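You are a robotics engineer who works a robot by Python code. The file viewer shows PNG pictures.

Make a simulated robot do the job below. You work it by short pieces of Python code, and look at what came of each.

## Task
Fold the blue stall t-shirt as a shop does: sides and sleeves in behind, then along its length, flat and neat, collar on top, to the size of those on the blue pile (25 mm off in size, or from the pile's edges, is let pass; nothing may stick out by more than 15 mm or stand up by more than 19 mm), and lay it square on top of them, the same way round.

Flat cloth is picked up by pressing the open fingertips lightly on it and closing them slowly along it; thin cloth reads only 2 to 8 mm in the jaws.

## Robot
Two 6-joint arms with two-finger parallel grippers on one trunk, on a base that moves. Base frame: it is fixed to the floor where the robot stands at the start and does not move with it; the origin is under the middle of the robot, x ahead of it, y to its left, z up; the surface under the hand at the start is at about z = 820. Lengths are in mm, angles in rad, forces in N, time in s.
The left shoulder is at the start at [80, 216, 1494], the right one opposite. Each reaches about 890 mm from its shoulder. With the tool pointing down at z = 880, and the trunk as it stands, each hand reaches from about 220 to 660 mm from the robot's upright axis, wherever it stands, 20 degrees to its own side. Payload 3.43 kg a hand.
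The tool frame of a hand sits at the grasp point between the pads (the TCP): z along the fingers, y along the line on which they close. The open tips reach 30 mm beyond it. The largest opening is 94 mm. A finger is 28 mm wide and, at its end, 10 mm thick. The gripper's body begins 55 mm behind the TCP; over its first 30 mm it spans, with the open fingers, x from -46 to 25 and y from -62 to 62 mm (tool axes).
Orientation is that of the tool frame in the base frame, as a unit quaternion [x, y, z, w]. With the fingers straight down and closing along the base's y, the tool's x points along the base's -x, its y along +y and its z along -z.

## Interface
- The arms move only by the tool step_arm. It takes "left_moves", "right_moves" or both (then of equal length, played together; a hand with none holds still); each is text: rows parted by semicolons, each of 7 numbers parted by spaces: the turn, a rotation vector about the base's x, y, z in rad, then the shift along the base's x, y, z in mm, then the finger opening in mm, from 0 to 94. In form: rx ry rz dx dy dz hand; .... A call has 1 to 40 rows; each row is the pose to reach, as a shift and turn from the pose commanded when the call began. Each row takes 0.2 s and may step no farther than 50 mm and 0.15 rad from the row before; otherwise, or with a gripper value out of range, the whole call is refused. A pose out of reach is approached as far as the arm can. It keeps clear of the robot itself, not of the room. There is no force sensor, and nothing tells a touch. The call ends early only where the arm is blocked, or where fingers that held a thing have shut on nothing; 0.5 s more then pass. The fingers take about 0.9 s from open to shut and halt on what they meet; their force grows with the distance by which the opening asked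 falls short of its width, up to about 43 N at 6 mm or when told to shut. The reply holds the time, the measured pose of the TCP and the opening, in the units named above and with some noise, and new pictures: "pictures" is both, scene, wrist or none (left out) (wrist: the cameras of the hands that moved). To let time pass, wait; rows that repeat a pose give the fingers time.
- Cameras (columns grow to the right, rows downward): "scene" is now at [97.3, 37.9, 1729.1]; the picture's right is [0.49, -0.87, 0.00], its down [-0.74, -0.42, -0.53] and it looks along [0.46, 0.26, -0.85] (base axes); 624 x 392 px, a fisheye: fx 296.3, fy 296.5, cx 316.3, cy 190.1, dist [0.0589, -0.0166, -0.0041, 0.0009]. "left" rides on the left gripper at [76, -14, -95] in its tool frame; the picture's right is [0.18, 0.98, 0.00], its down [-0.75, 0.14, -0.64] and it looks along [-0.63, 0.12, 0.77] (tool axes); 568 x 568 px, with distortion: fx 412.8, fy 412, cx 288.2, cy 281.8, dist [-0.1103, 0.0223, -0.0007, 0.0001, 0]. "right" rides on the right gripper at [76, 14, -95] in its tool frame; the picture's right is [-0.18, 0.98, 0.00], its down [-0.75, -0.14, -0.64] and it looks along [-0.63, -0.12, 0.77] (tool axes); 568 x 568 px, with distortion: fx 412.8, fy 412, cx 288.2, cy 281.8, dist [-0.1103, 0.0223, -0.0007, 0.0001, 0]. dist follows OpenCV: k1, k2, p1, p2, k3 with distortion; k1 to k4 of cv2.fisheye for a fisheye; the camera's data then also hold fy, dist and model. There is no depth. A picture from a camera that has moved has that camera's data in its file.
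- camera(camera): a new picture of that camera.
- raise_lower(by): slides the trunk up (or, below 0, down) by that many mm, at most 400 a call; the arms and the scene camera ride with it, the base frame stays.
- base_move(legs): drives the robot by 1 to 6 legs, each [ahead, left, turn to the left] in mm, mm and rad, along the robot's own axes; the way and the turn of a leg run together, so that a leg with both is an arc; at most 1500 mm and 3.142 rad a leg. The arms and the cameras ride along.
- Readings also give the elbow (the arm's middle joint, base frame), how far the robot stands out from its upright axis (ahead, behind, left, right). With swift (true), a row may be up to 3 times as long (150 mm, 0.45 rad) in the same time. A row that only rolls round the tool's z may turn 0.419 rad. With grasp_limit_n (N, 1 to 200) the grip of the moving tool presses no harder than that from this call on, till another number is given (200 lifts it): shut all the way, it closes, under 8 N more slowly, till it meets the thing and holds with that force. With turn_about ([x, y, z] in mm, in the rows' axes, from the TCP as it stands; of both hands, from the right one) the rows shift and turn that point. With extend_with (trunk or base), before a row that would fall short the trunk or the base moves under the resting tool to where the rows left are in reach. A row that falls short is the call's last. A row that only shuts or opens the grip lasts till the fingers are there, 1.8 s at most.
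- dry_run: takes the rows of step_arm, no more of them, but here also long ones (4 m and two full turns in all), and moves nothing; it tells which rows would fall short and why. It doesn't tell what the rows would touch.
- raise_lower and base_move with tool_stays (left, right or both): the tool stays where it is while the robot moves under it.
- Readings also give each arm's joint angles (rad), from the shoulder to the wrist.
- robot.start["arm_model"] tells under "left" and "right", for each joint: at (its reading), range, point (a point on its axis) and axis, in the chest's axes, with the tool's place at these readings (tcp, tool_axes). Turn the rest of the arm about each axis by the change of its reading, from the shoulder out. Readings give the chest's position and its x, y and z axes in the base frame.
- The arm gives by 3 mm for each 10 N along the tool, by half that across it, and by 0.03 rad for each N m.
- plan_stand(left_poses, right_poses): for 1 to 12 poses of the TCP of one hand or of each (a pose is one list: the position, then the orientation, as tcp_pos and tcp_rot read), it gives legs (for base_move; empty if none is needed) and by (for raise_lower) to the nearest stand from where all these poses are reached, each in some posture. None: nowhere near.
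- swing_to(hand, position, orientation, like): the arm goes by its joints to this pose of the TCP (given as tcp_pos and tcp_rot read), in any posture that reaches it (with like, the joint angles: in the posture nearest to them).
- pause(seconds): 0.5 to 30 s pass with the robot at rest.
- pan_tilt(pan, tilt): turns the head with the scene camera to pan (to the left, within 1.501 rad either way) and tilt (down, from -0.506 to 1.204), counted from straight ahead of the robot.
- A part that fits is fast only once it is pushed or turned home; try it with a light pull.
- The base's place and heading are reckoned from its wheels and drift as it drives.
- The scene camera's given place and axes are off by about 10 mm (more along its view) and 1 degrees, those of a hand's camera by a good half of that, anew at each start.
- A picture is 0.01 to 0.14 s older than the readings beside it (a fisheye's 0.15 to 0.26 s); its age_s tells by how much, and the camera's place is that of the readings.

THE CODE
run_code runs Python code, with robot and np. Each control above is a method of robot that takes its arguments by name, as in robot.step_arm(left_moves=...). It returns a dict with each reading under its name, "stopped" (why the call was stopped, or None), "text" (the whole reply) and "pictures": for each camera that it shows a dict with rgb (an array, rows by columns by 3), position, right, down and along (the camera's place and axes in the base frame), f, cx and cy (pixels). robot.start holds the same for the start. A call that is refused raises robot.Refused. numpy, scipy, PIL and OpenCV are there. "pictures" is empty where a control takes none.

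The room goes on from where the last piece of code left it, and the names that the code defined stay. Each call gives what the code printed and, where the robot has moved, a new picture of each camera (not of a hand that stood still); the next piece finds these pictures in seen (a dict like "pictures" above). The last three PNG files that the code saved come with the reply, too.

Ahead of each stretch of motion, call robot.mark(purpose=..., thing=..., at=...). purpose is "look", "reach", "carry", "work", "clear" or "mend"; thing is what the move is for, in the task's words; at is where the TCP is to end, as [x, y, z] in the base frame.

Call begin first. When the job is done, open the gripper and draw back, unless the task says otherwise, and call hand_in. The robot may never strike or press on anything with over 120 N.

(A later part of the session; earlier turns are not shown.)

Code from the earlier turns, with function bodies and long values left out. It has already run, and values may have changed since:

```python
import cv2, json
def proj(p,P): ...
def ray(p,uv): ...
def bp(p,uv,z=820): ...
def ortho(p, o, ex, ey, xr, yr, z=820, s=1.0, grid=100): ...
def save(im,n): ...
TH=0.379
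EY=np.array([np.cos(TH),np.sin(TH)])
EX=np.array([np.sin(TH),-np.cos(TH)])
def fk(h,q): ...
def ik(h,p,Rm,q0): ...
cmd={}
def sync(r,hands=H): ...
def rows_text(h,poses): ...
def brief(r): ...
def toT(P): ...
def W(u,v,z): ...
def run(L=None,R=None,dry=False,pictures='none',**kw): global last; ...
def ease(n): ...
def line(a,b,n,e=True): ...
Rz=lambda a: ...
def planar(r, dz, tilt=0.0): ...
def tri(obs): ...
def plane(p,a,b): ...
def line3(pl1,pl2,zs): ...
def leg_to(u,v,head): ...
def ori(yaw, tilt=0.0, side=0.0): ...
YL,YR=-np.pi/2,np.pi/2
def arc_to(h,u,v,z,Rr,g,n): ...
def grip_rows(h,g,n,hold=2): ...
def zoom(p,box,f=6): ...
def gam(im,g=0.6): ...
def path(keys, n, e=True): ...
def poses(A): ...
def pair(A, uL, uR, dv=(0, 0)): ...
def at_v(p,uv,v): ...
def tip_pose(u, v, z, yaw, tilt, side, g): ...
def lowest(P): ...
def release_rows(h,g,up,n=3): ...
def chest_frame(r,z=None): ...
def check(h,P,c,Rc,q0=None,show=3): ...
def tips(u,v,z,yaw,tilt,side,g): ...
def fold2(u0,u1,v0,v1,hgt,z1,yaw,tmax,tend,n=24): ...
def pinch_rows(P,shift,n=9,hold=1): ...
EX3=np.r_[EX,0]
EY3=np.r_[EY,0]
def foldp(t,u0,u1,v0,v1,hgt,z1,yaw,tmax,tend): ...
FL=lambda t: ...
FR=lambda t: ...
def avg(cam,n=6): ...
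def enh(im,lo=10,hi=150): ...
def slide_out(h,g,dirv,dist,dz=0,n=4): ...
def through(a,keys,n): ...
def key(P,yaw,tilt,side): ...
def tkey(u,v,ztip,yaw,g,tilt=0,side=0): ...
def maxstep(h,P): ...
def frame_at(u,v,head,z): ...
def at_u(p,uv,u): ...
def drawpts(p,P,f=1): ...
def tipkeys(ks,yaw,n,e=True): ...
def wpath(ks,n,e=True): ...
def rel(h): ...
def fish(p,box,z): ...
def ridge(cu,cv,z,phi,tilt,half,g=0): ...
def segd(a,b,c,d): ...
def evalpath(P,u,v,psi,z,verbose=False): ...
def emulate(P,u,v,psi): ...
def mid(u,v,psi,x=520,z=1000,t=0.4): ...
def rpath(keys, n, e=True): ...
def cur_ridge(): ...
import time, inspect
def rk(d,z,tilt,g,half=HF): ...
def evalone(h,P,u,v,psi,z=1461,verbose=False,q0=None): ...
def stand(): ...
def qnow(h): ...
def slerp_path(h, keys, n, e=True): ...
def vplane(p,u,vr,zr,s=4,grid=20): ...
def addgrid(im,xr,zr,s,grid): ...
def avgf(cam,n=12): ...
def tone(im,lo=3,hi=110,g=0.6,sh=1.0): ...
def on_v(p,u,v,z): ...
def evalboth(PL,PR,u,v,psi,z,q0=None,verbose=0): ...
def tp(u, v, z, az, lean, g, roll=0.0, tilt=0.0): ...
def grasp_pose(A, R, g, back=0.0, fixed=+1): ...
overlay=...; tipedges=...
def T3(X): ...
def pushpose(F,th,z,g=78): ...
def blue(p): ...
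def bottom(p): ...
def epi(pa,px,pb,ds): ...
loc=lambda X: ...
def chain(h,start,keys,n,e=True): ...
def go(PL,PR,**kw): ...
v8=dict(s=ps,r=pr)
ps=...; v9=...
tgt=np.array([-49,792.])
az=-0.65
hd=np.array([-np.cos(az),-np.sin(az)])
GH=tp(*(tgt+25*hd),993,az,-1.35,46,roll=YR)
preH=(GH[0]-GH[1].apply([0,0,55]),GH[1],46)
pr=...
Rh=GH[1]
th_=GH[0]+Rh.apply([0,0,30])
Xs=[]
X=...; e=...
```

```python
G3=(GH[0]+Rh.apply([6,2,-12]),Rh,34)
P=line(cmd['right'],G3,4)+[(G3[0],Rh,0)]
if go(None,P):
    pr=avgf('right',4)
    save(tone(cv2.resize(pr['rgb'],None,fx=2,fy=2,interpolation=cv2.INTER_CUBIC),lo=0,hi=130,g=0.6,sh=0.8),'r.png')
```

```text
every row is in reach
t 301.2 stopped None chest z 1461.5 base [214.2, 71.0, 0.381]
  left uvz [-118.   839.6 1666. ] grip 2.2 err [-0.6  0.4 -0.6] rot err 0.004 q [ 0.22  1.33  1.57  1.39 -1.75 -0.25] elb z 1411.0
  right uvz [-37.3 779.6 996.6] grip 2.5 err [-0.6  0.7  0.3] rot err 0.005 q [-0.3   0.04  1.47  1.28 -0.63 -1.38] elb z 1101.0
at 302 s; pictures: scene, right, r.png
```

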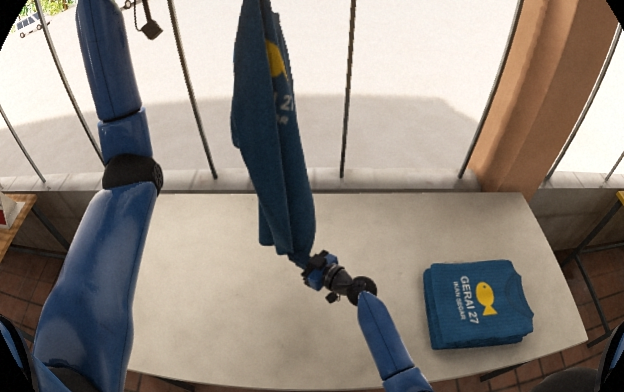

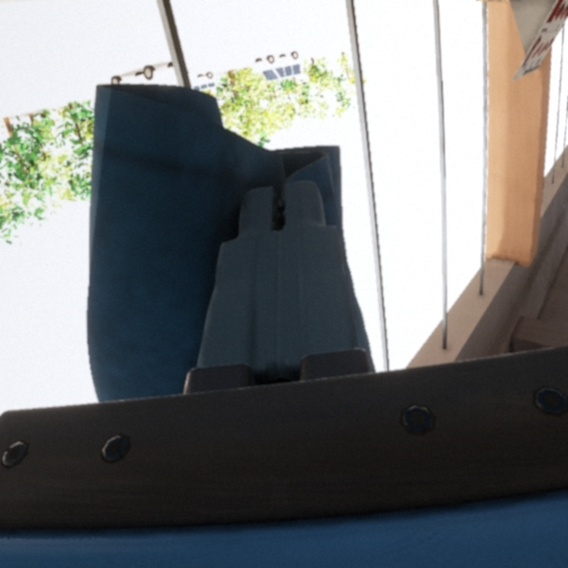

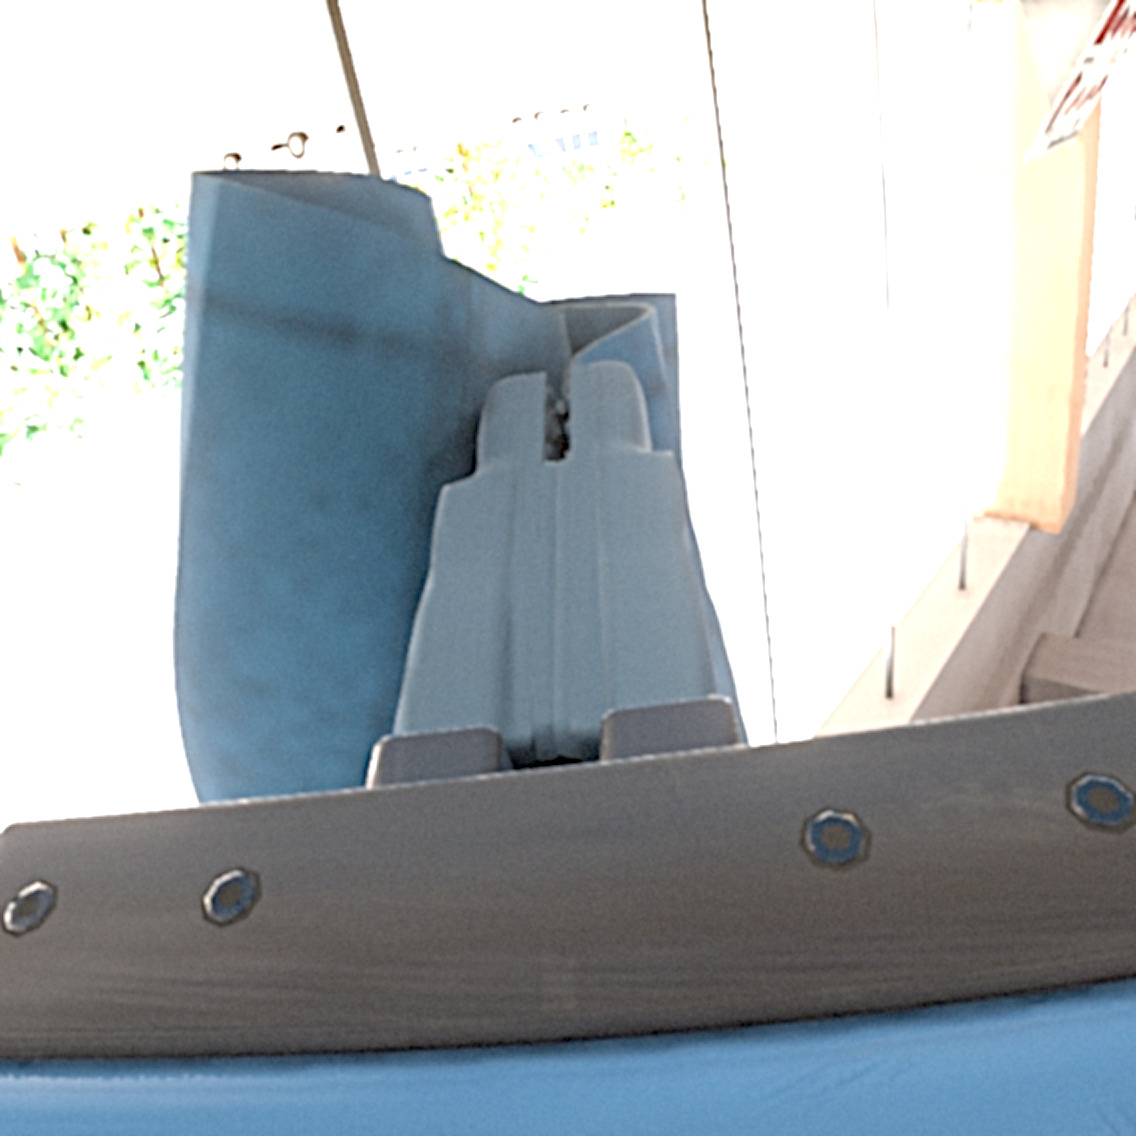

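```python
def tipsof(P): return P[0]+P[1].apply([0,0,30])
def dist(PL,PR): return [round(float(np.linalg.norm(tipsof(a)-tipsof(b)))) for a,b in zip(PL,PR)]
HL=tp(-420,960,1370,0.75,1.2,0,roll=-0.3); HR=tp(235,940,1370,-0.75,-1.2,0,roll=YR)
SL=slerp_path('left',[tp(-215,880,1640,0.5,1.35,0,roll=-1.1),tp(-350,925,1530,0.65,1.3,0,roll=-0.65),HL],24)
SR=slerp_path('right',[tp(50,830,1060,-0.65,-1.3,0,roll=YR),tp(170,890,1190,-0.7,-1.25,0,roll=YR),HR],24)
print(dist(SL,SR),maxstep('left',SL),maxstep('right',SR))
w,q=evalboth(SL,SR,*stand(),verbose=6); print(w)
KL=[tp(-430,1020,1310,0.8,1.2,0,roll=-0.3),tp(-435,800,1085,0.5,1.0,0,roll=-0.15),tp(-440,580,868,0.1,0.8,0,roll=0)]
KR=[tp(225,990,1310,-0.8,-1.2,0,roll=YR),tp(215,750,1085,-0.5,-1.0,0,roll=YR),tp(205,515,868,-0.1,-0.7,0,roll=YR)]
print(evalboth(chain('left',HL,KL,24),chain('right',HR,KR,24),*stand(),q0=q,verbose=4)[0])
```

```text
[669, 664, 658, 653, 647, 642, 637, 634, 631, 628, 625, 623, 621, 620, 620, 620, 622, 625, 629, 634, 639, 645, 650, 655] (np.float64(28.2), 0.077) (np.float64(28.3), 0.012)
0 [ 0.23  1.34  1.54  1.39 -1.75 -0.23] [-0.26  0.05  1.47  1.27 -0.67 -1.37] [0, 0] 431
6 [ 0.39  1.33  1.47  1.42 -1.75  0.03] [-0.01  0.08  1.65  1.13 -1.   -1.19] [0, 0] 431
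12 [ 0.55  1.26  1.3   1.39 -1.75  0.19] [ 0.22  0.3   1.74  1.07 -1.32 -0.97] [0, 0] 431
18 [ 0.63  1.15  1.13  1.28 -1.72  0.24] [ 0.31  0.6   1.72  1.03 -1.52 -0.73] [0, 0] 431
23 [ 0.64  1.09  1.01  1.2  -1.67  0.23] [ 0.33  0.79  1.67  1.02 -1.61 -0.62] [0, 0] 431
{'err': 0.0, 'clear': 431.2, 'q5': 0.25, 'q5min': 0.67, 'elb': 241.01, 'q3min': 1.01, 'q3max': 1.74, 'q4': 1.42, 'q6': 1.37, 'dq': 0.06}
0 [ 0.63  1.12  0.9   1.18 -1.61  0.17] [ 0.31  0.78  1.61  0.99 -1.56 -0.65] [0, 0] 431
4 [ 0.6   1.22  0.46  1.17 -1.43 -0.12] [ 0.28  0.7   1.49  0.96 -1.42 -0.8 ] [0, 0] 431
8 [ 0.67  0.92  0.84  1.12 -1.64 -0.07] [ 0.34  0.42  1.71  1.01 -1.56 -0.93] [0, 0] 431
12 [ 0.79  0.66  1.07  1.02 -1.91 -0.17] [ 0.44  0.1   1.9   1.02 -1.76 -1.18] [0, 0] 431
16 [ 0.89  0.52  1.05  0.83 -2.   -0.45] [ 0.51 -0.12  1.91  0.9  -1.85 -1.53] [0, 0] 431
20 [ 0.96  0.44  0.97  0.62 -1.99 -0.72] [ 0.56 -0.27  1.87  0.73 -1.85 -1.84] [0, 0] 430
23 [ 1.    0.42  0.9   0.5  -1.95 -0.87] [ 0.58 -0.33  1.83  0.63 -1.82 -1.99] [0, 0] 428
{'err': 0.8, 'clear': 428.13, 'q5': -0.0, 'q5min': 1.42, 'elb': 171.14, 'q3min': 0.46, 'q3max': 1.92, 'q4': 1.18, 'q6': 1.99, 'dq': 0.18}
at 302 s; pictures: none, as the robot has not moved
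```

```python
robot.mark(purpose='mend',thing='blue stall t-shirt',at=[float(x) for x in HR[0]])
if go(SL,SR):
    time.sleep(1)
    ps=avgf('scene',10)
    save(tone(cv2.resize(ps['rgb'][20:290,110:470],None,fx=4,fy=4,interpolation=cv2.INTER_CUBIC),lo=0,hi=170,g=0.6,sh=0.8),'s.png')
```

```text
every row is in reach
t 307.1 stopped None chest z 1461.5 base [214.2, 71.0, 0.381]
  left uvz [-440.5  940.6 1380. ] grip 2.2 err [-0.3 -0.  -0.9] rot err 0.006 q [ 0.64  1.08  1.04  1.2  -1.68  0.24] elb z 1323.0
  right uvz [ 254.7  921.  1380.5] grip 2.3 err [-0.2  0.7 -0.4] rot err 0.002 q [ 0.34  0.78  1.69  1.02 -1.62 -0.61] elb z 1230.0
at 308 s; pictures: scene, right, left, s.png
```

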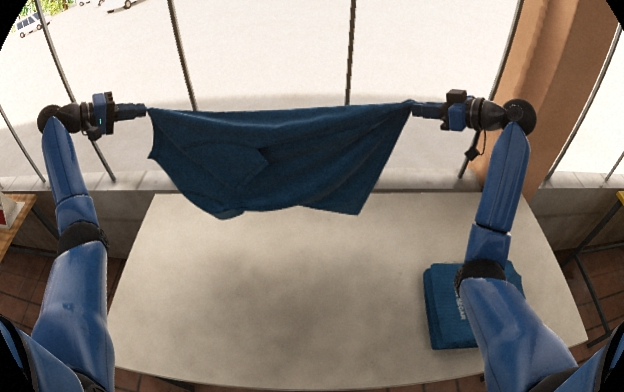

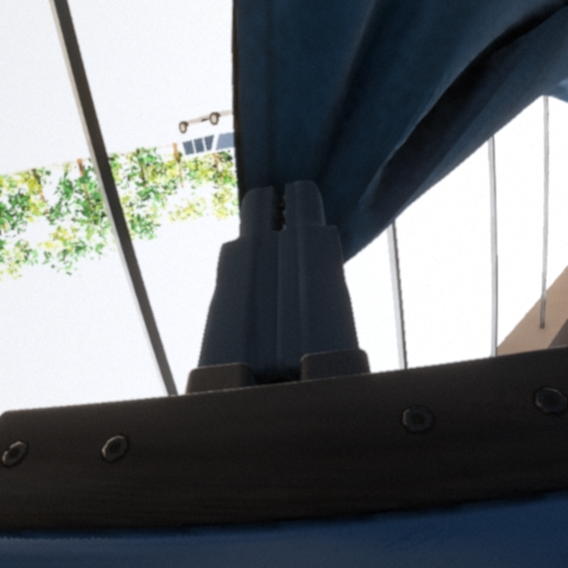

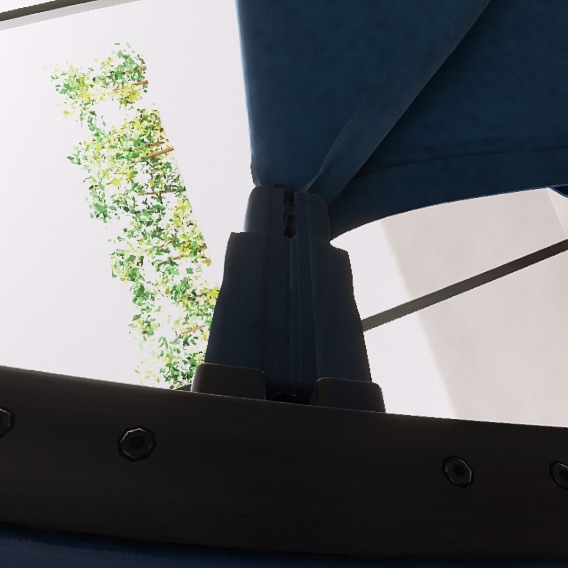

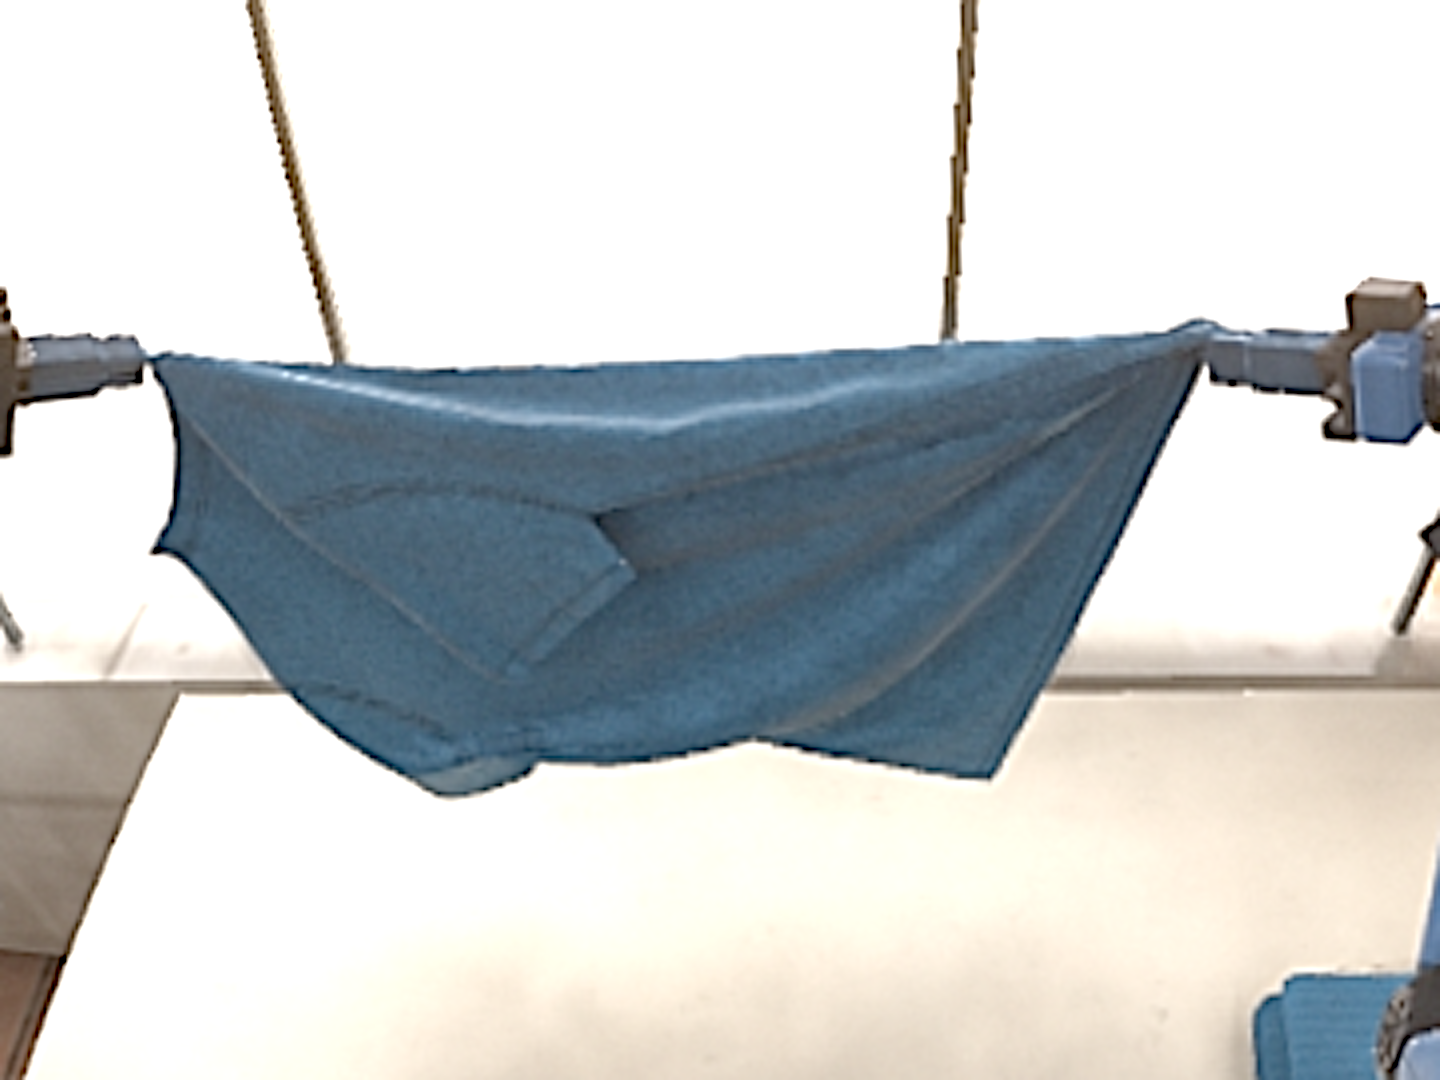

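```python
def uplane(p,v,ur,zr,s=1.5):
    us=np.arange(ur[0],ur[1],1/s); zs=np.arange(zr[1],zr[0],-1/s); U,Z=np.meshgrid(us,zs)
    P=v*EY3+U[...,None]*EX3+Z[...,None]*np.array([0,0,1.])
    uv=proj(p,P).astype(np.float32); return cv2.remap(p['rgb'],uv[...,0],uv[...,1],cv2.INTER_CUBIC)
save(addgrid(tone(uplane(ps,950,(-520,330),(780,1430),1.7),lo=0,hi=170,g=0.6,sh=0.8),(-520,330),(780,1430),1.7,50),'s.png')
```

```text
at 308 s; pictures: s.png
```

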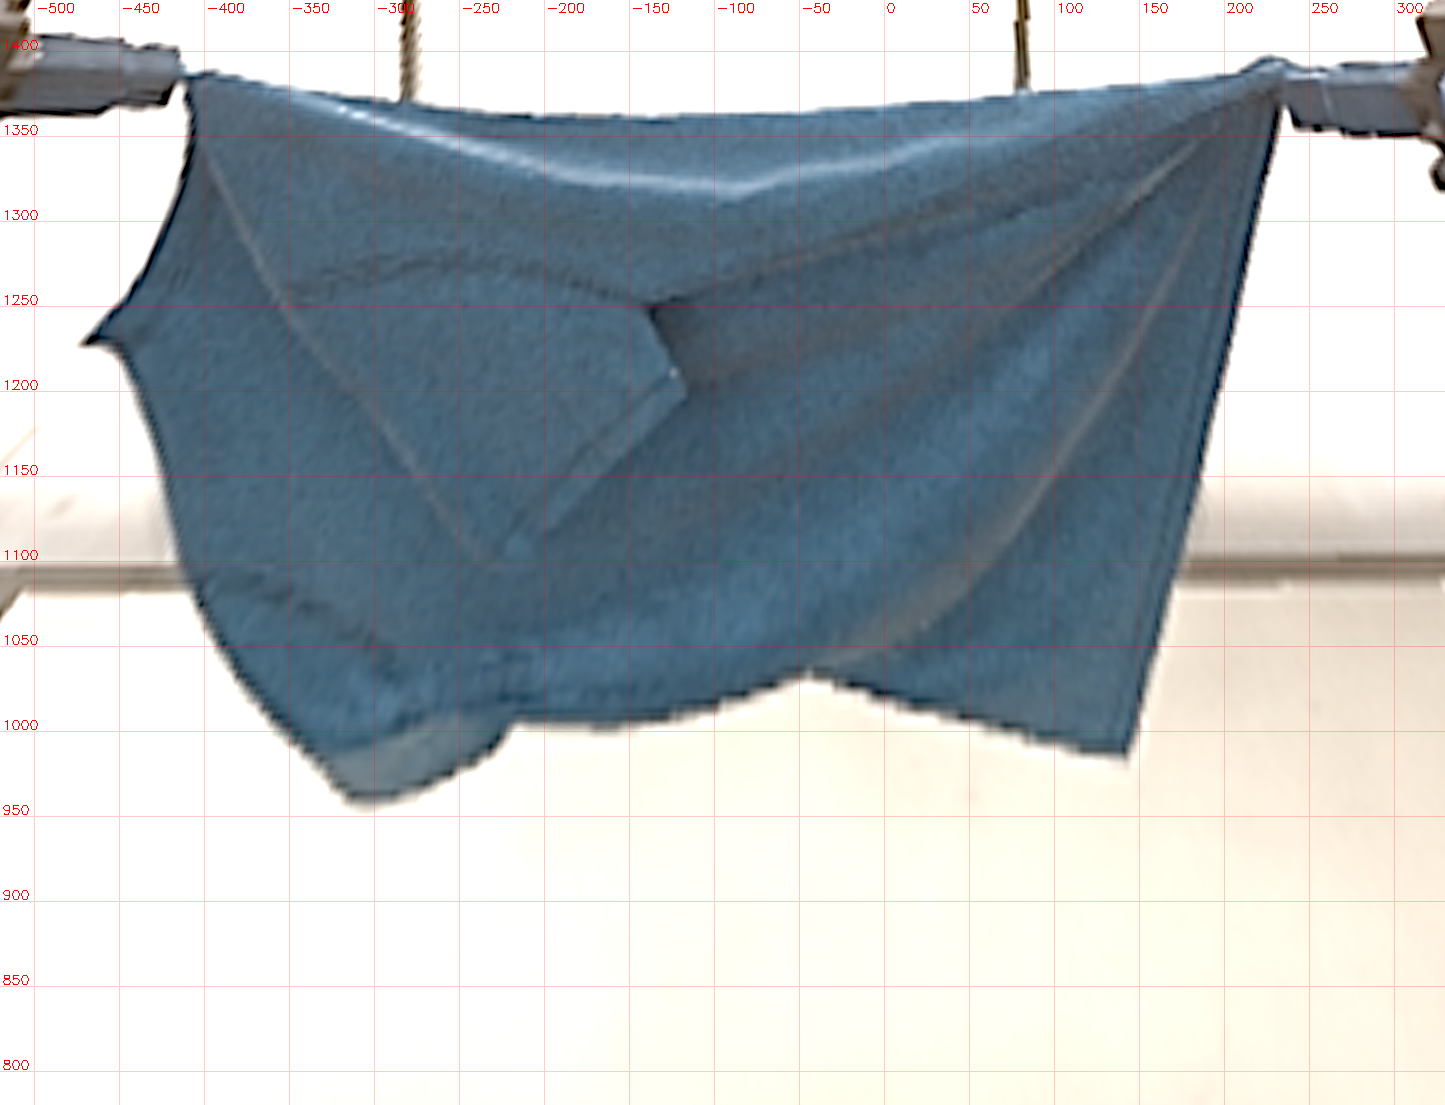

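```python
HL2=tp(-432,1010,1350,0.8,1.2,0,roll=-0.3); HR2=tp(250,985,1350,-0.8,-1.2,0,roll=YR)
PLl=slerp_path('left',[HL2],5); PRr=slerp_path('right',[HR2],5); print(dist(PLl,PRr))
if go(PLl,PRr):
    time.sleep(1)
    ps=avgf('scene',10)
    save(addgrid(tone(uplane(ps,998,(-520,330),(780,1430),1.7),lo=0,hi=170,g=0.6,sh=0.8),(-520,330),(780,1430),1.7,50),'s.png')
```

```text
[659, 665, 672, 678, 682]
every row is in reach
t 309.4 stopped None chest z 1461.5 base [214.2, 71.0, 0.381]
  left uvz [-451.3  990.3 1360.1] grip 2.2 err [ 0.4 -0.  -0.8] rot err 0.001 q [ 0.61  1.21  0.68  1.16 -1.52  0.07] elb z 1369.0
  right uvz [ 268.7  965.6 1360.1] grip 2.3 err [ 0.3  0.9 -0.8] rot err 0.006 q [ 0.33  0.83  1.51  0.98 -1.52 -0.7 ] elb z 1243.0
at 311 s; pictures: scene, right, left, s.png
```

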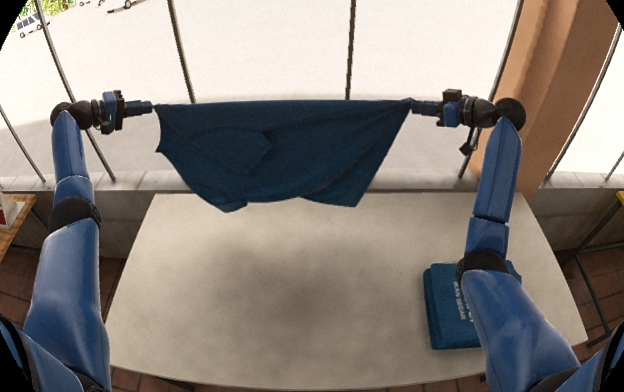

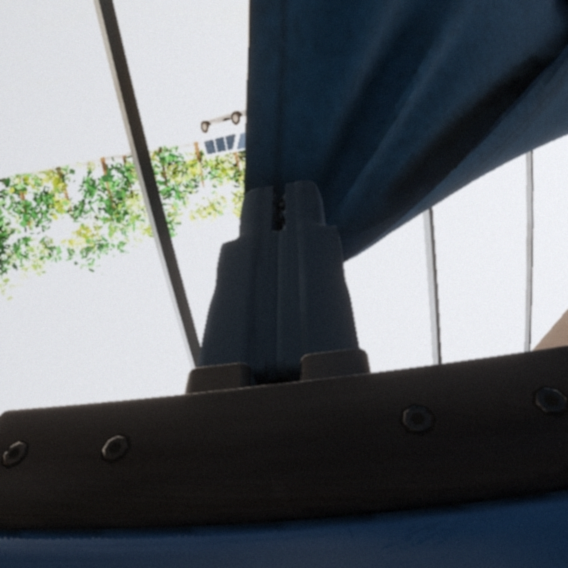

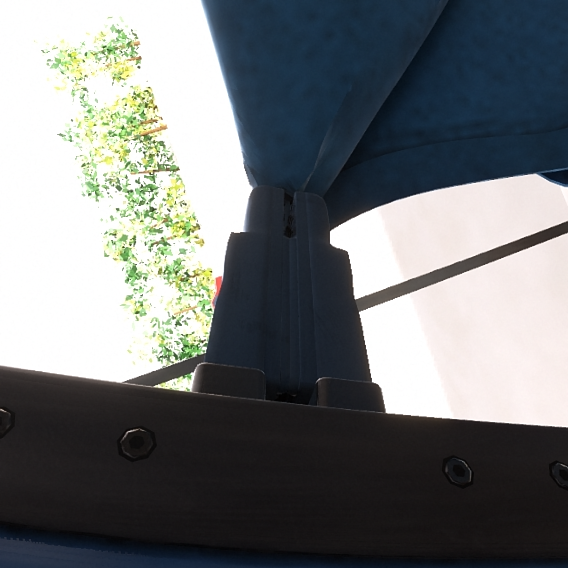

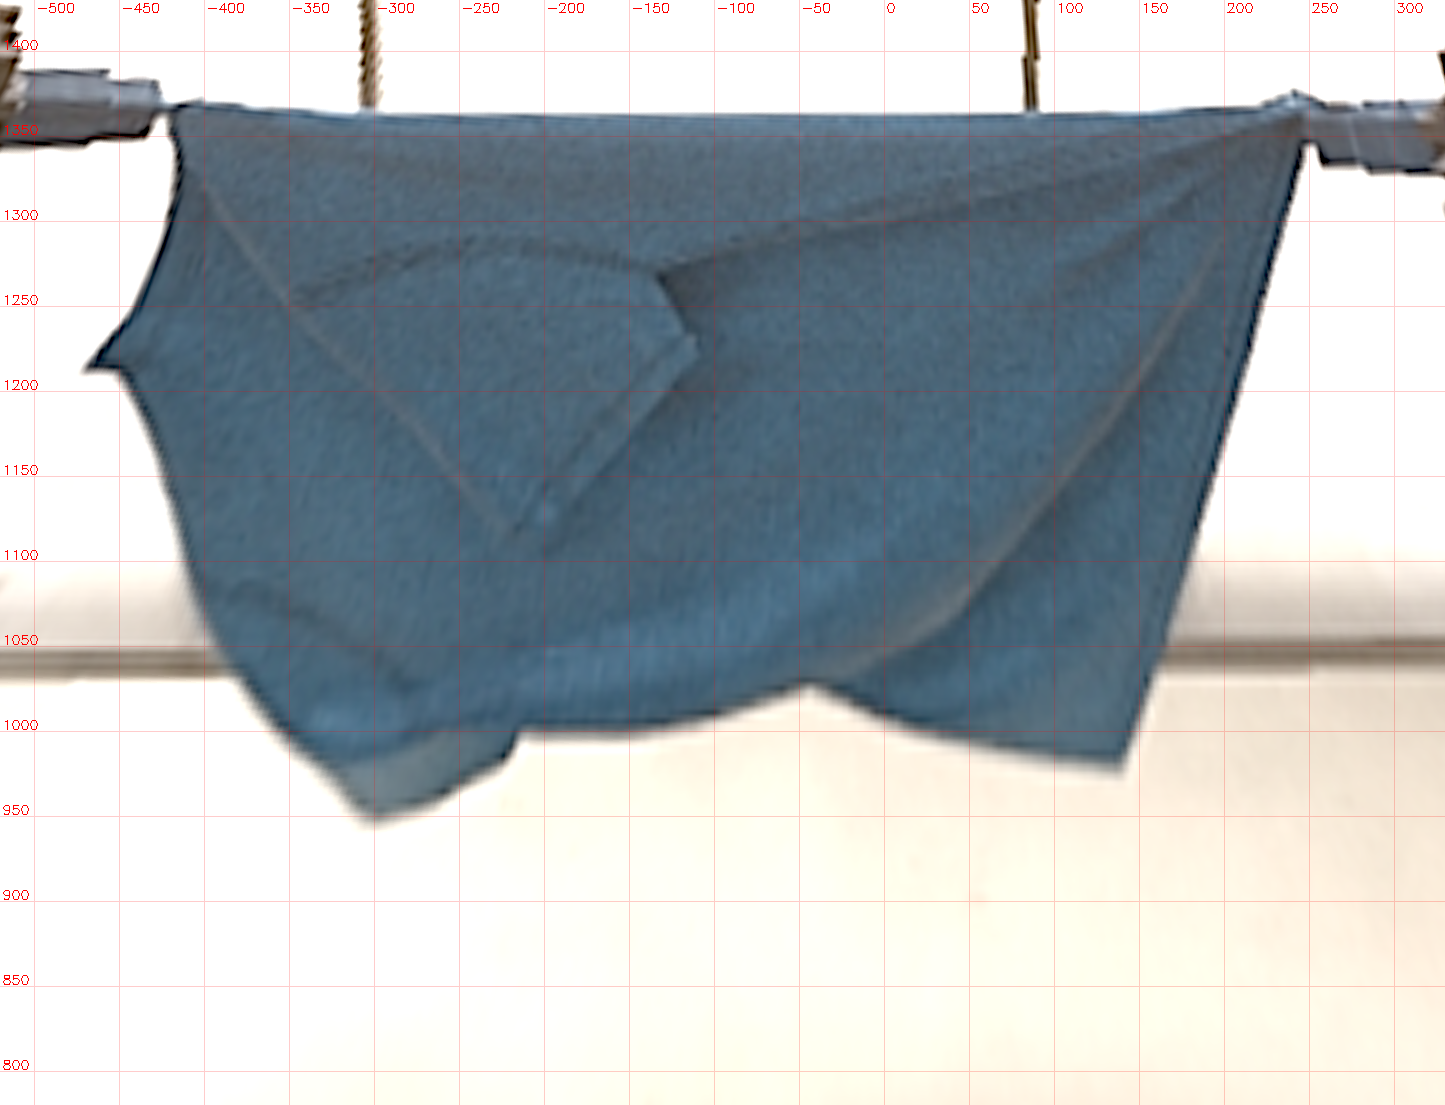

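```python
EL=tp(-450,605,890,0.2,0.8,0,roll=0); ER=tp(228,570,898,-0.05,-0.65,0,roll=YR)
KL=[tp(-434,1012,1315,0.8,1.2,0,roll=-0.3),tp(-442,810,1100,0.6,1.0,0,roll=-0.15),EL]
KR=[tp(247,985,1315,-0.8,-1.2,0,roll=YR),tp(238,780,1104,-0.5,-1.0,0,roll=YR),ER]
PLl=slerp_path('left',KL,22); PRr=slerp_path('right',KR,22); print(dist(PLl,PRr)[::3])
OL=(EL[0],EL[1],45); OR=(ER[0],ER[1],45)
QL=[OL]+chain('left',OL,[tp(-500,600,915,0.2,0.75,45,roll=-0.1),tp(-500,660,1000,0.1,0.3,50,roll=-0.9,tilt=0.3)],10)
QR=[OR]+chain('right',OR,[tp(265,575,935,-0.05,-0.6,45,roll=YR),tp(310,660,1010,0,-0.25,50,roll=YR,tilt=0.3)],10)
print(evalboth(PLl+QL,PRr+QR,*stand(),verbose=4)[0])
cam=ER[0]+ER[1].apply([76,14,-95]); print(T3(cam))
d=run(PLl+QL,PRr+QR,dry=True); print(maxstep('left',PLl+QL),maxstep('right',PRr+QR))
```

```text
[682, 681, 681, 681, 680, 679, 679, 679]
0 [ 0.61  1.22  0.59  1.16 -1.49 -0.  ] [ 0.32  0.79  1.48  0.98 -1.48 -0.74] [0, 0] 431
4 [ 0.63  1.06  0.67  1.15 -1.5  -0.07] [ 0.34  0.61  1.53  1.01 -1.47 -0.88] [0, 0] 431
8 [ 0.73  0.76  1.06  1.08 -1.75 -0.01] [ 0.42  0.35  1.75  1.04 -1.69 -1.03] [0, 0] 431
12 [ 0.84  0.56  1.16  0.97 -1.92 -0.17] [ 0.48  0.12  1.83  0.98 -1.85 -1.31] [0, 0] 431
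16 [ 0.93  0.47  1.09  0.78 -1.98 -0.45] [ 0.51 -0.05  1.83  0.81 -1.92 -1.63] [0, 0] 431
20 [ 0.99  0.44  0.97  0.6  -1.97 -0.69] [ 0.51 -0.16  1.82  0.64 -1.91 -1.86] [0, 0] 431
24 [ 1.04  0.54  0.88  0.52 -1.98 -0.86] [ 0.57 -0.13  1.88  0.59 -2.01 -1.9 ] [0, 1] 431
28 [ 1.    0.43  1.29  0.48 -2.01 -1.19] [ 0.51 -0.07  2.03  0.5  -2.01 -1.84] [17, 14] 431
32 [ 0.91  0.33  1.61  0.48 -1.95 -1.58] [ 0.45 -0.03  2.13  0.38 -1.92 -1.9 ] [0, 0] 431
{'err': 17.27, 'clear': 431.21, 'q5': -0.0, 'q5min': 1.44, 'elb': 211.19, 'q3min': 0.55, 'q3max': 2.13, 'q4': 1.17, 'q6': 1.9, 'dq': 0.13}
[363.3 549.2 951.5]
left hand would fall short: row 26, 27, 28, 29, 30, 31, 32 (row 26: joint 5 at its end (1 is at the shoulder); short by 4.0 mm and 0.017 rad; another posture of the arm reaches the last pose; with extend_with the robot looks for a place from which the rows are in reach)
right hand would fall short: row 26, 27, 28, 29, 30, 31 (row 26: joint 5 at its end (1 is at the shoulder); short by 19.0 mm and 0.017 rad; another posture of the arm reaches the last pose; with extend_with the robot looks for a place from which the rows are in reach)
(np.float64(38.9), 0.177) (np.float64(38.8), 0.079)
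at 311 s; pictures: scene
```

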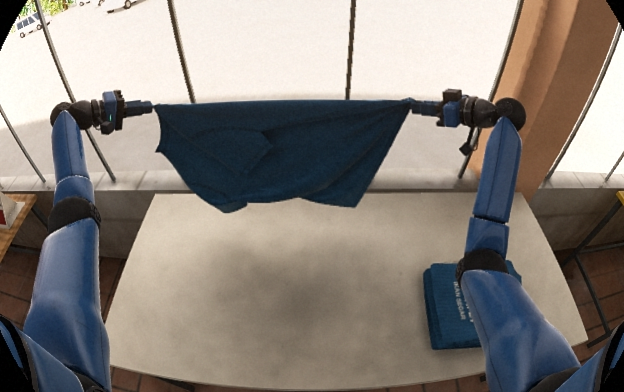

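```python
QL=[OL]+chain('left',OL,[tp(-497,602,905,0.2,0.55,45,roll=-0.25,tilt=0.25),tp(-490,680,975,0.0,0.1,50,roll=-1.2,tilt=0.45)],13)
QR=[OR]+chain('right',OR,[tp(255,585,925,-0.05,-0.45,45,roll=YR,tilt=0.2),tp(290,690,990,0,-0.1,50,roll=YR,tilt=0.4)],13)
robot.mark(purpose='mend',thing='blue stall t-shirt',at=[float(x) for x in ER[0]])
d=run(PLl+QL,PRr+QR,dry=True); print(maxstep('left',PLl+QL),maxstep('right',PRr+QR))
if d['text'].startswith('every') and max(maxstep('left',PLl+QL)[1],maxstep('right',PRr+QR)[1])<0.149:
    run(PLl,PRr)
    robot.mark(purpose='clear',thing='blue stall t-shirt',at=[float(x) for x in QR[-1][0]])
    run(QL,QR)
    robot.pan_tilt(pan=0.1,tilt=0.95)
    ps=avgf('scene',10)
    save(addgrid(tone(ortho(ps,(0,0),EX,EY,(-600,380),(420,1120),z=825,s=1.6,grid=0),lo=10,hi=190,g=0.7,sh=0.8),(-600,380),(420,1120),1.6,50),'o.png')
```

```text
every row is in reach
(np.float64(38.9), 0.171) (np.float64(38.8), 0.067)
at 311 s; pictures: scene
```

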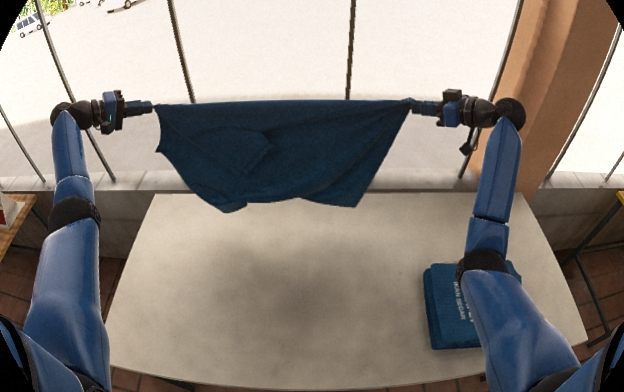

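```python
QL=[OL]+chain('left',OL,[tp(-497,602,905,0.2,0.55,45,roll=-0.25,tilt=0.25),tp(-490,680,975,0.0,0.1,50,roll=-1.2,tilt=0.45)],16)
QR=[OR]+chain('right',OR,[tp(255,585,925,-0.05,-0.45,45,roll=YR,tilt=0.2),tp(290,690,990,0,-0.1,50,roll=YR,tilt=0.4)],16)
def look(ur=(-600,380),vr=(420,1120),z=825,s=1.6,n=10,name='o.png'):
    p=avgf('scene',n); save(addgrid(tone(ortho(p,(0,0),EX,EY,ur,vr,z=z,s=s,grid=0),lo=10,hi=190,g=0.7,sh=0.8),ur,vr,s,50 if s<3 else 20),name); return p
print(maxstep('left',PLl+QL),maxstep('right',PRr+QR))
if maxstep('left',PLl+QL)[1]<0.149 and go(PLl,PRr):
    robot.mark(purpose='clear',thing='blue stall t-shirt',at=[float(x) for x in QR[-1][0]])
    go(QL,QR)
    robot.pan_tilt(pan=0.0,tilt=0.95)
    ps=look()
```

```text
(np.float64(38.9), 0.139) (np.float64(38.8), 0.06)
every row is in reach
t 316.5 stopped None chest z 1461.5 base [214.2, 71.0, 0.381]
  left uvz [-471.   600.1  911. ] grip 2.2 err [-0.5 -0.3  0.1] rot err 0.005 q [ 1.    0.42  0.98  0.57 -1.96 -0.73] elb z 1146.0
  right uvz [245.8 569.3 921.5] grip 2.3 err [ 0.   0.4 -0.4] rot err 0.003 q [ 0.51 -0.18  1.83  0.61 -1.9  -1.9 ] elb z 1099.0
every row is in reach
t 322.0 stopped None chest z 1461.5 base [214.2, 71.0, 0.381]
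  left uvz [-493.5  667.3 1001.3] grip 50.6 err [ 0.   0.6 -0.6] rot err 0.006 q [ 0.85  0.18  1.74  0.41 -1.68 -1.98] elb z 1111.0
  right uvz [ 292.3  677.8 1017.9] grip 50.6 err [-0.7  0.4  0.4] rot err 0.004 q [ 0.28 -0.1   2.14  0.2  -1.67 -1.81] elb z 1097.0
at 323 s; pictures: scene, right, left, o.png
```

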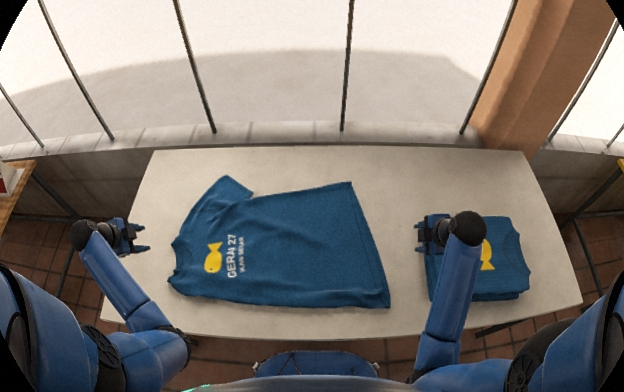

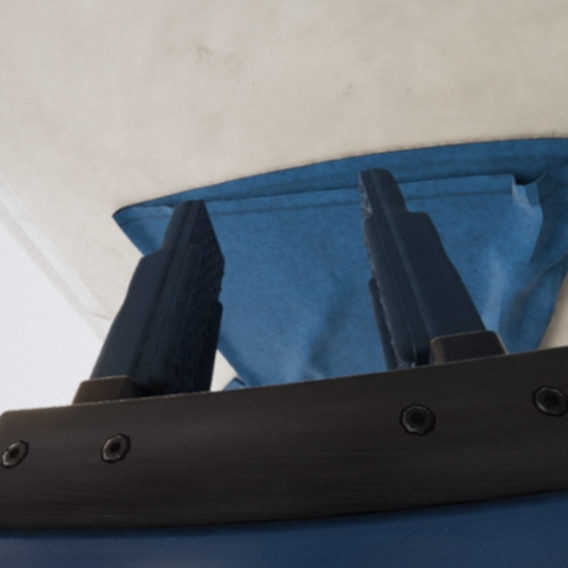

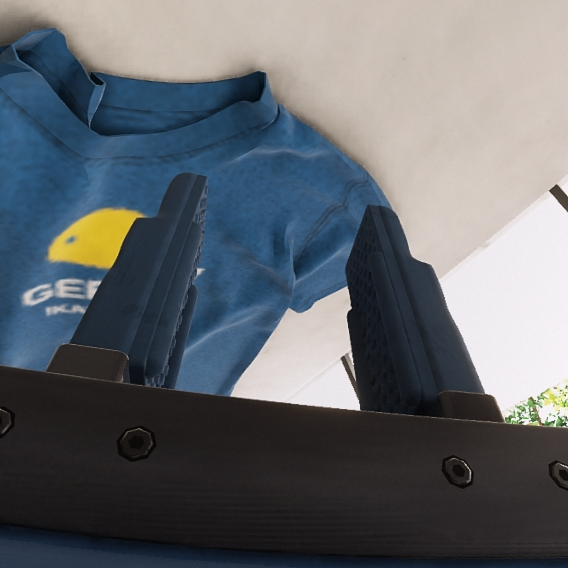

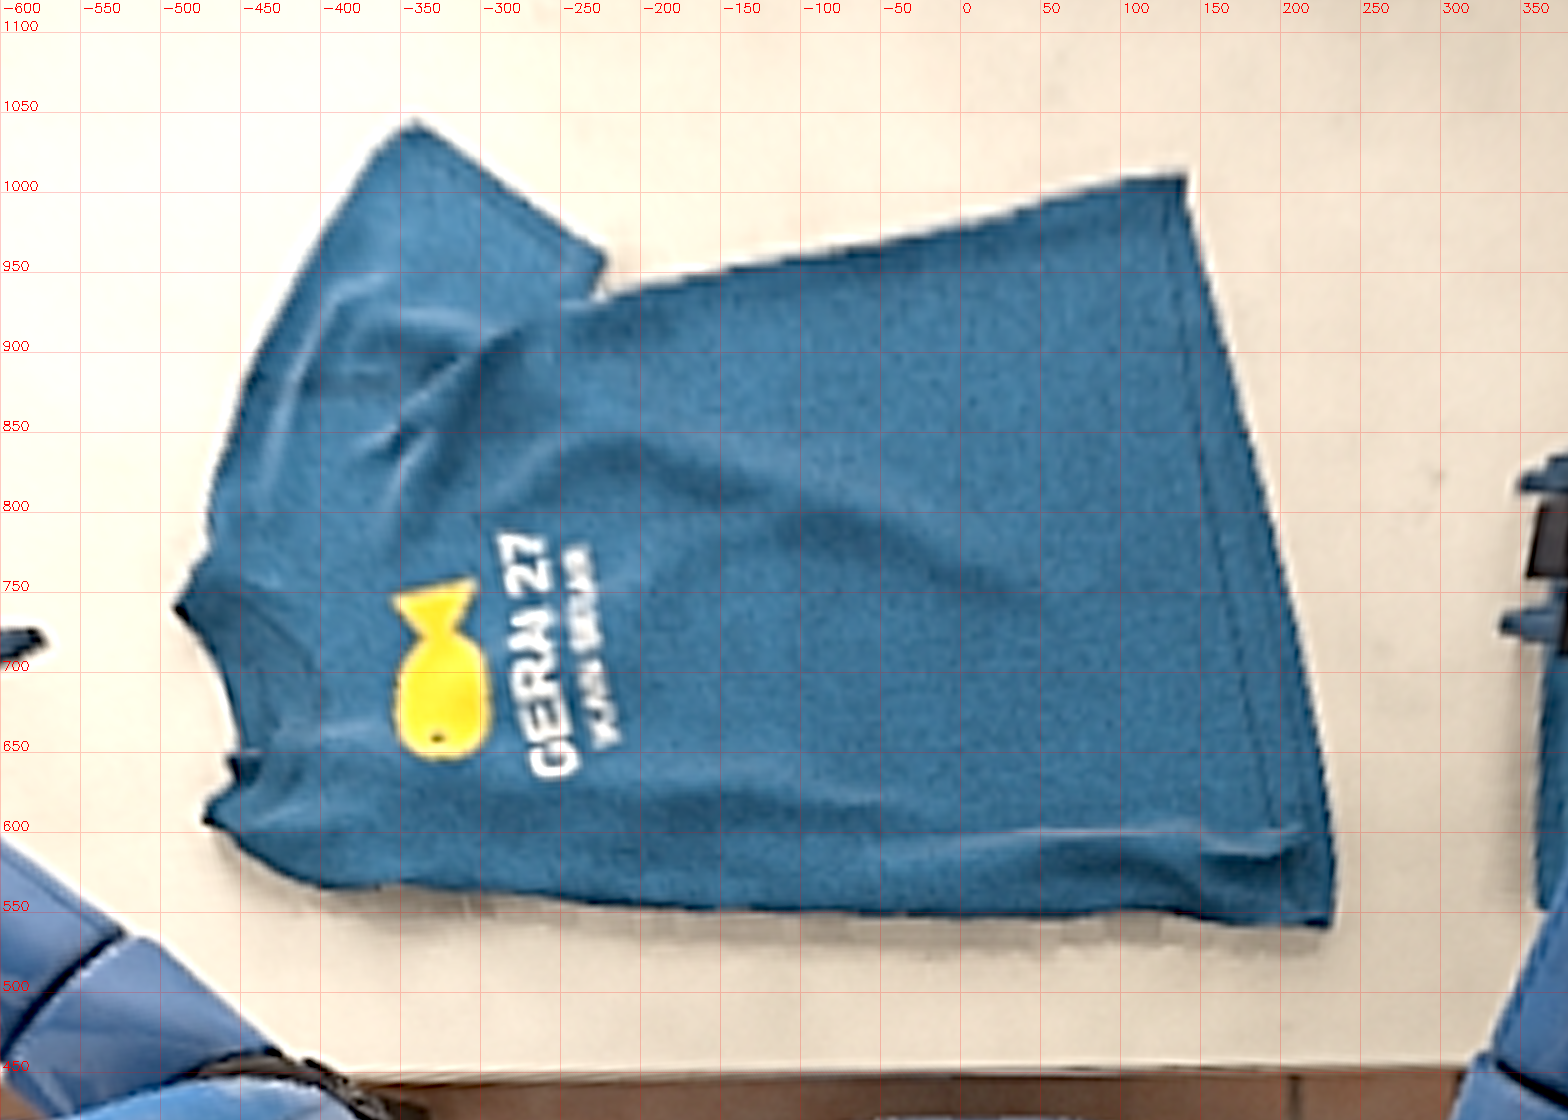

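```python
v10=dict(s=ps)
def pair(cu,cv,z,phi,tilt,half,side=0.,g=0):
    e=np.array([np.cos(phi),np.sin(phi)]); out=[]
    for s,y in ((-1,YL),(1,YR)):
        p=np.array([cu,cv])+s*half*e; Rr=Rz(phi)*ori(y,tilt,-s*side); out.append((W(p[0],p[1],z)-Rr.apply([0,0,30]),Rr,g))
    return out
def pairs(keys,n,e=True):
    K=np.array(keys,float); A=path([(k[0],k[1],k[2],k[3],k[4],k[6],k[5]) for k in K],n,e)
    D=[pair(a[0],a[1],a[2],a[3],a[4],a[6],a[5]) for a in A]; return [d[0] for d in D],[d[1] for d in D]
q00={'left':np.array([0.2,0.4,1.2,0,-1.6,-1.8]),'right':np.array([0.2,0.4,1.2,0,-1.6,-1.8])}
PIN=[pair(-155,848,820,0.147,0,288)]
for st in ((-60,238,0.15),(-70,245,0.1),(-65,248,0.15)):
    for z in (1461,1430,1400):
        w,q=evalboth([p[0] for p in PIN],[p[1] for p in PIN],*st,z,q0=q00)
        PL,PR=pairs([(-155,848,820,0.147,0,288,0),(-140,850,1000,0.13,0.45,300,0),(-110,900,1200,0.1,0.95,305,0),(-90,990,1370,0.08,1.25,305,0),(-85,985,1335,0.07,1.2,305,0),(-70,740,1090,0.04,0.8,305,0.1)],14,False)
        w2,_=evalboth(PL,PR,*st,z,q0=q); print(st,z,{k:w[k] for k in('err','q5','q3min')},{k:w2[k] for k in('err','q5','q3min','q3max','elb')})
# end of lay
for v in (0,50,100,150):
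  for side in (0,0.3):
    PL,PR=pairs([(-70,740,1090,0.04,0.8,305,0.1),(-55,600,950,0.02,0.6,305,side),(-50,482,839,0,0.6,305,side)],5,False)
    print(v,side,{k:x for k,x in evalboth(PL,PR,-50,v,0,1430,q0=q00)[0].items() if k in('err','q5','q3min','q3max','elb')})
```

```text
(-60, 238, 0.15) 1461 {'err': 0.0, 'q5': 0.81, 'q3min': 0.47} {'err': 0.0, 'q5': 0.48, 'q3min': 1.12, 'q3max': 2.33, 'elb': 219.82}
(-60, 238, 0.15) 1430 {'err': 0.0, 'q5': 0.63, 'q3min': 0.74} {'err': 0.0, 'q5': 0.39, 'q3min': 1.23, 'q3max': 2.39, 'elb': 236.28}
(-60, 238, 0.15) 1400 {'err': 0.0, 'q5': 0.51, 'q3min': 0.91} {'err': 0.0, 'q5': 0.28, 'q3min': 1.32, 'q3max': 2.44, 'elb': 256.31}
(-70, 245, 0.1) 1461 {'err': 0.0, 'q5': 0.71, 'q3min': 0.45} {'err': 0.0, 'q5': 0.46, 'q3min': 1.13, 'q3max': 2.32, 'elb': 224.18}
(-70, 245, 0.1) 1430 {'err': 0.0, 'q5': 0.58, 'q3min': 0.74} {'err': 0.0, 'q5': 0.37, 'q3min': 1.24, 'q3max': 2.38, 'elb': 239.08}
(-70, 245, 0.1) 1400 {'err': 0.0, 'q5': 0.46, 'q3min': 0.9} {'err': 0.0, 'q5': 0.28, 'q3min': 1.32, 'q3max': 2.43, 'elb': 254.03}
(-65, 248, 0.15) 1461 {'err': 0.0, 'q5': 0.75, 'q3min': 0.62} {'err': 0.0, 'q5': 0.46, 'q3min': 1.18, 'q3max': 2.35, 'elb': 214.13}
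(-65, 248, 0.15) 1430 {'err': 0.0, 'q5': 0.6, 'q3min': 0.84} {'err': 0.0, 'q5': 0.37, 'q3min': 1.29, 'q3max': 2.41, 'elb': 230.98}
(-65, 248, 0.15) 1400 {'err': 0.0, 'q5': 0.48, 'q3min': 0.98} {'err': 0.0, 'q5': 0.27, 'q3min': 1.37, 'q3max': 2.46, 'elb': 251.57}
0 0 {'err': 0.0, 'q5': 0.62, 'elb': 210.36, 'q3min': 1.6, 'q3max': 1.8}
0 0.3 {'err': 0.0, 'q5': 0.56, 'elb': 230.6, 'q3min': 1.54, 'q3max': 1.69}
50 0 {'err': 0.0, 'q5': 0.56, 'elb': 185.5, 'q3min': 1.8, 'q3max': 1.94}
50 0.3 {'err': 0.0, 'q5': 0.5, 'elb': 197.52, 'q3min': 1.74, 'q3max': 1.83}
100 0 {'err': 0.0, 'q5': 0.51, 'elb': 160.7, 'q3min': 1.96, 'q3max': 2.07}
100 0.3 {'err': 0.0, 'q5': 0.44, 'elb': 163.87, 'q3min': 1.85, 'q3max': 1.97}
150 0 {'err': 0.0, 'q5': 0.47, 'elb': 128.51, 'q3min': 2.03, 'q3max': 2.2}
150 0.3 {'err': 0.0, 'q5': 0.4, 'elb': 128.26, 'q3min': 1.91, 'q3max': 2.12}
at 323 s; pictures: none, as the robot has not moved
```

```python
for v in (10,35,60):
    PL,PR=pairs([(-60,965,1350,0.0,1.3,305,0),(-60,960,1330,0.0,1.3,305,0),(-55,730,1095,0.0,0.9,305,0.15),(-52,600,955,0.0,0.6,305,0.25),(-50,482,839,0,0.45,305,0.25)],12,False)
    print(v,{k:x for k,x in evalboth(PL,PR,-50,v,0,1461,q0=q00)[0].items() if k in('err','q5','q3min','q3max','elb')})
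leg=leg_to(-68,244,TH+0.147); print(leg)
robot.mark(purpose='reach',thing='blue stall t-shirt',at=[float(x) for x in W(130,890,850)])
r=robot.base_move(legs=[leg]); last=r; sync(r); brief(r); print(stand())
ps=look()
```

```text
10 {'err': 0.0, 'q5': 0.67, 'elb': 239.48, 'q3min': 0.93, 'q3max': 1.65}
35 {'err': 0.0, 'q5': 0.65, 'elb': 222.97, 'q3min': 1.11, 'q3max': 1.74}
60 {'err': 0.0, 'q5': 0.62, 'elb': 206.72, 'q3min': 1.26, 'q3max': 1.83}
[24.8, 79.7, 0.145]
t 324.8 stopped None chest z 1461.5 base [199.6, 156.6, 0.527]
  left uvz [-637.9  608.6  998.8] grip 50.6 err [0. 0. 0.] rot err 0.000 q [ 0.85  0.18  1.74  0.41 -1.68 -1.98] elb z 1112.0
  right uvz [ 138.2  732.3 1018.5] grip 50.6 err [0. 0. 0.] rot err 0.000 q [ 0.28 -0.1   2.14  0.2  -1.67 -1.81] elb z 1097.0
(np.float64(-71.63656810607156), np.float64(243.37609190301367), 0.14800000000000002, 1461.5)
at 325 s; pictures: scene, right, left, o.png
```

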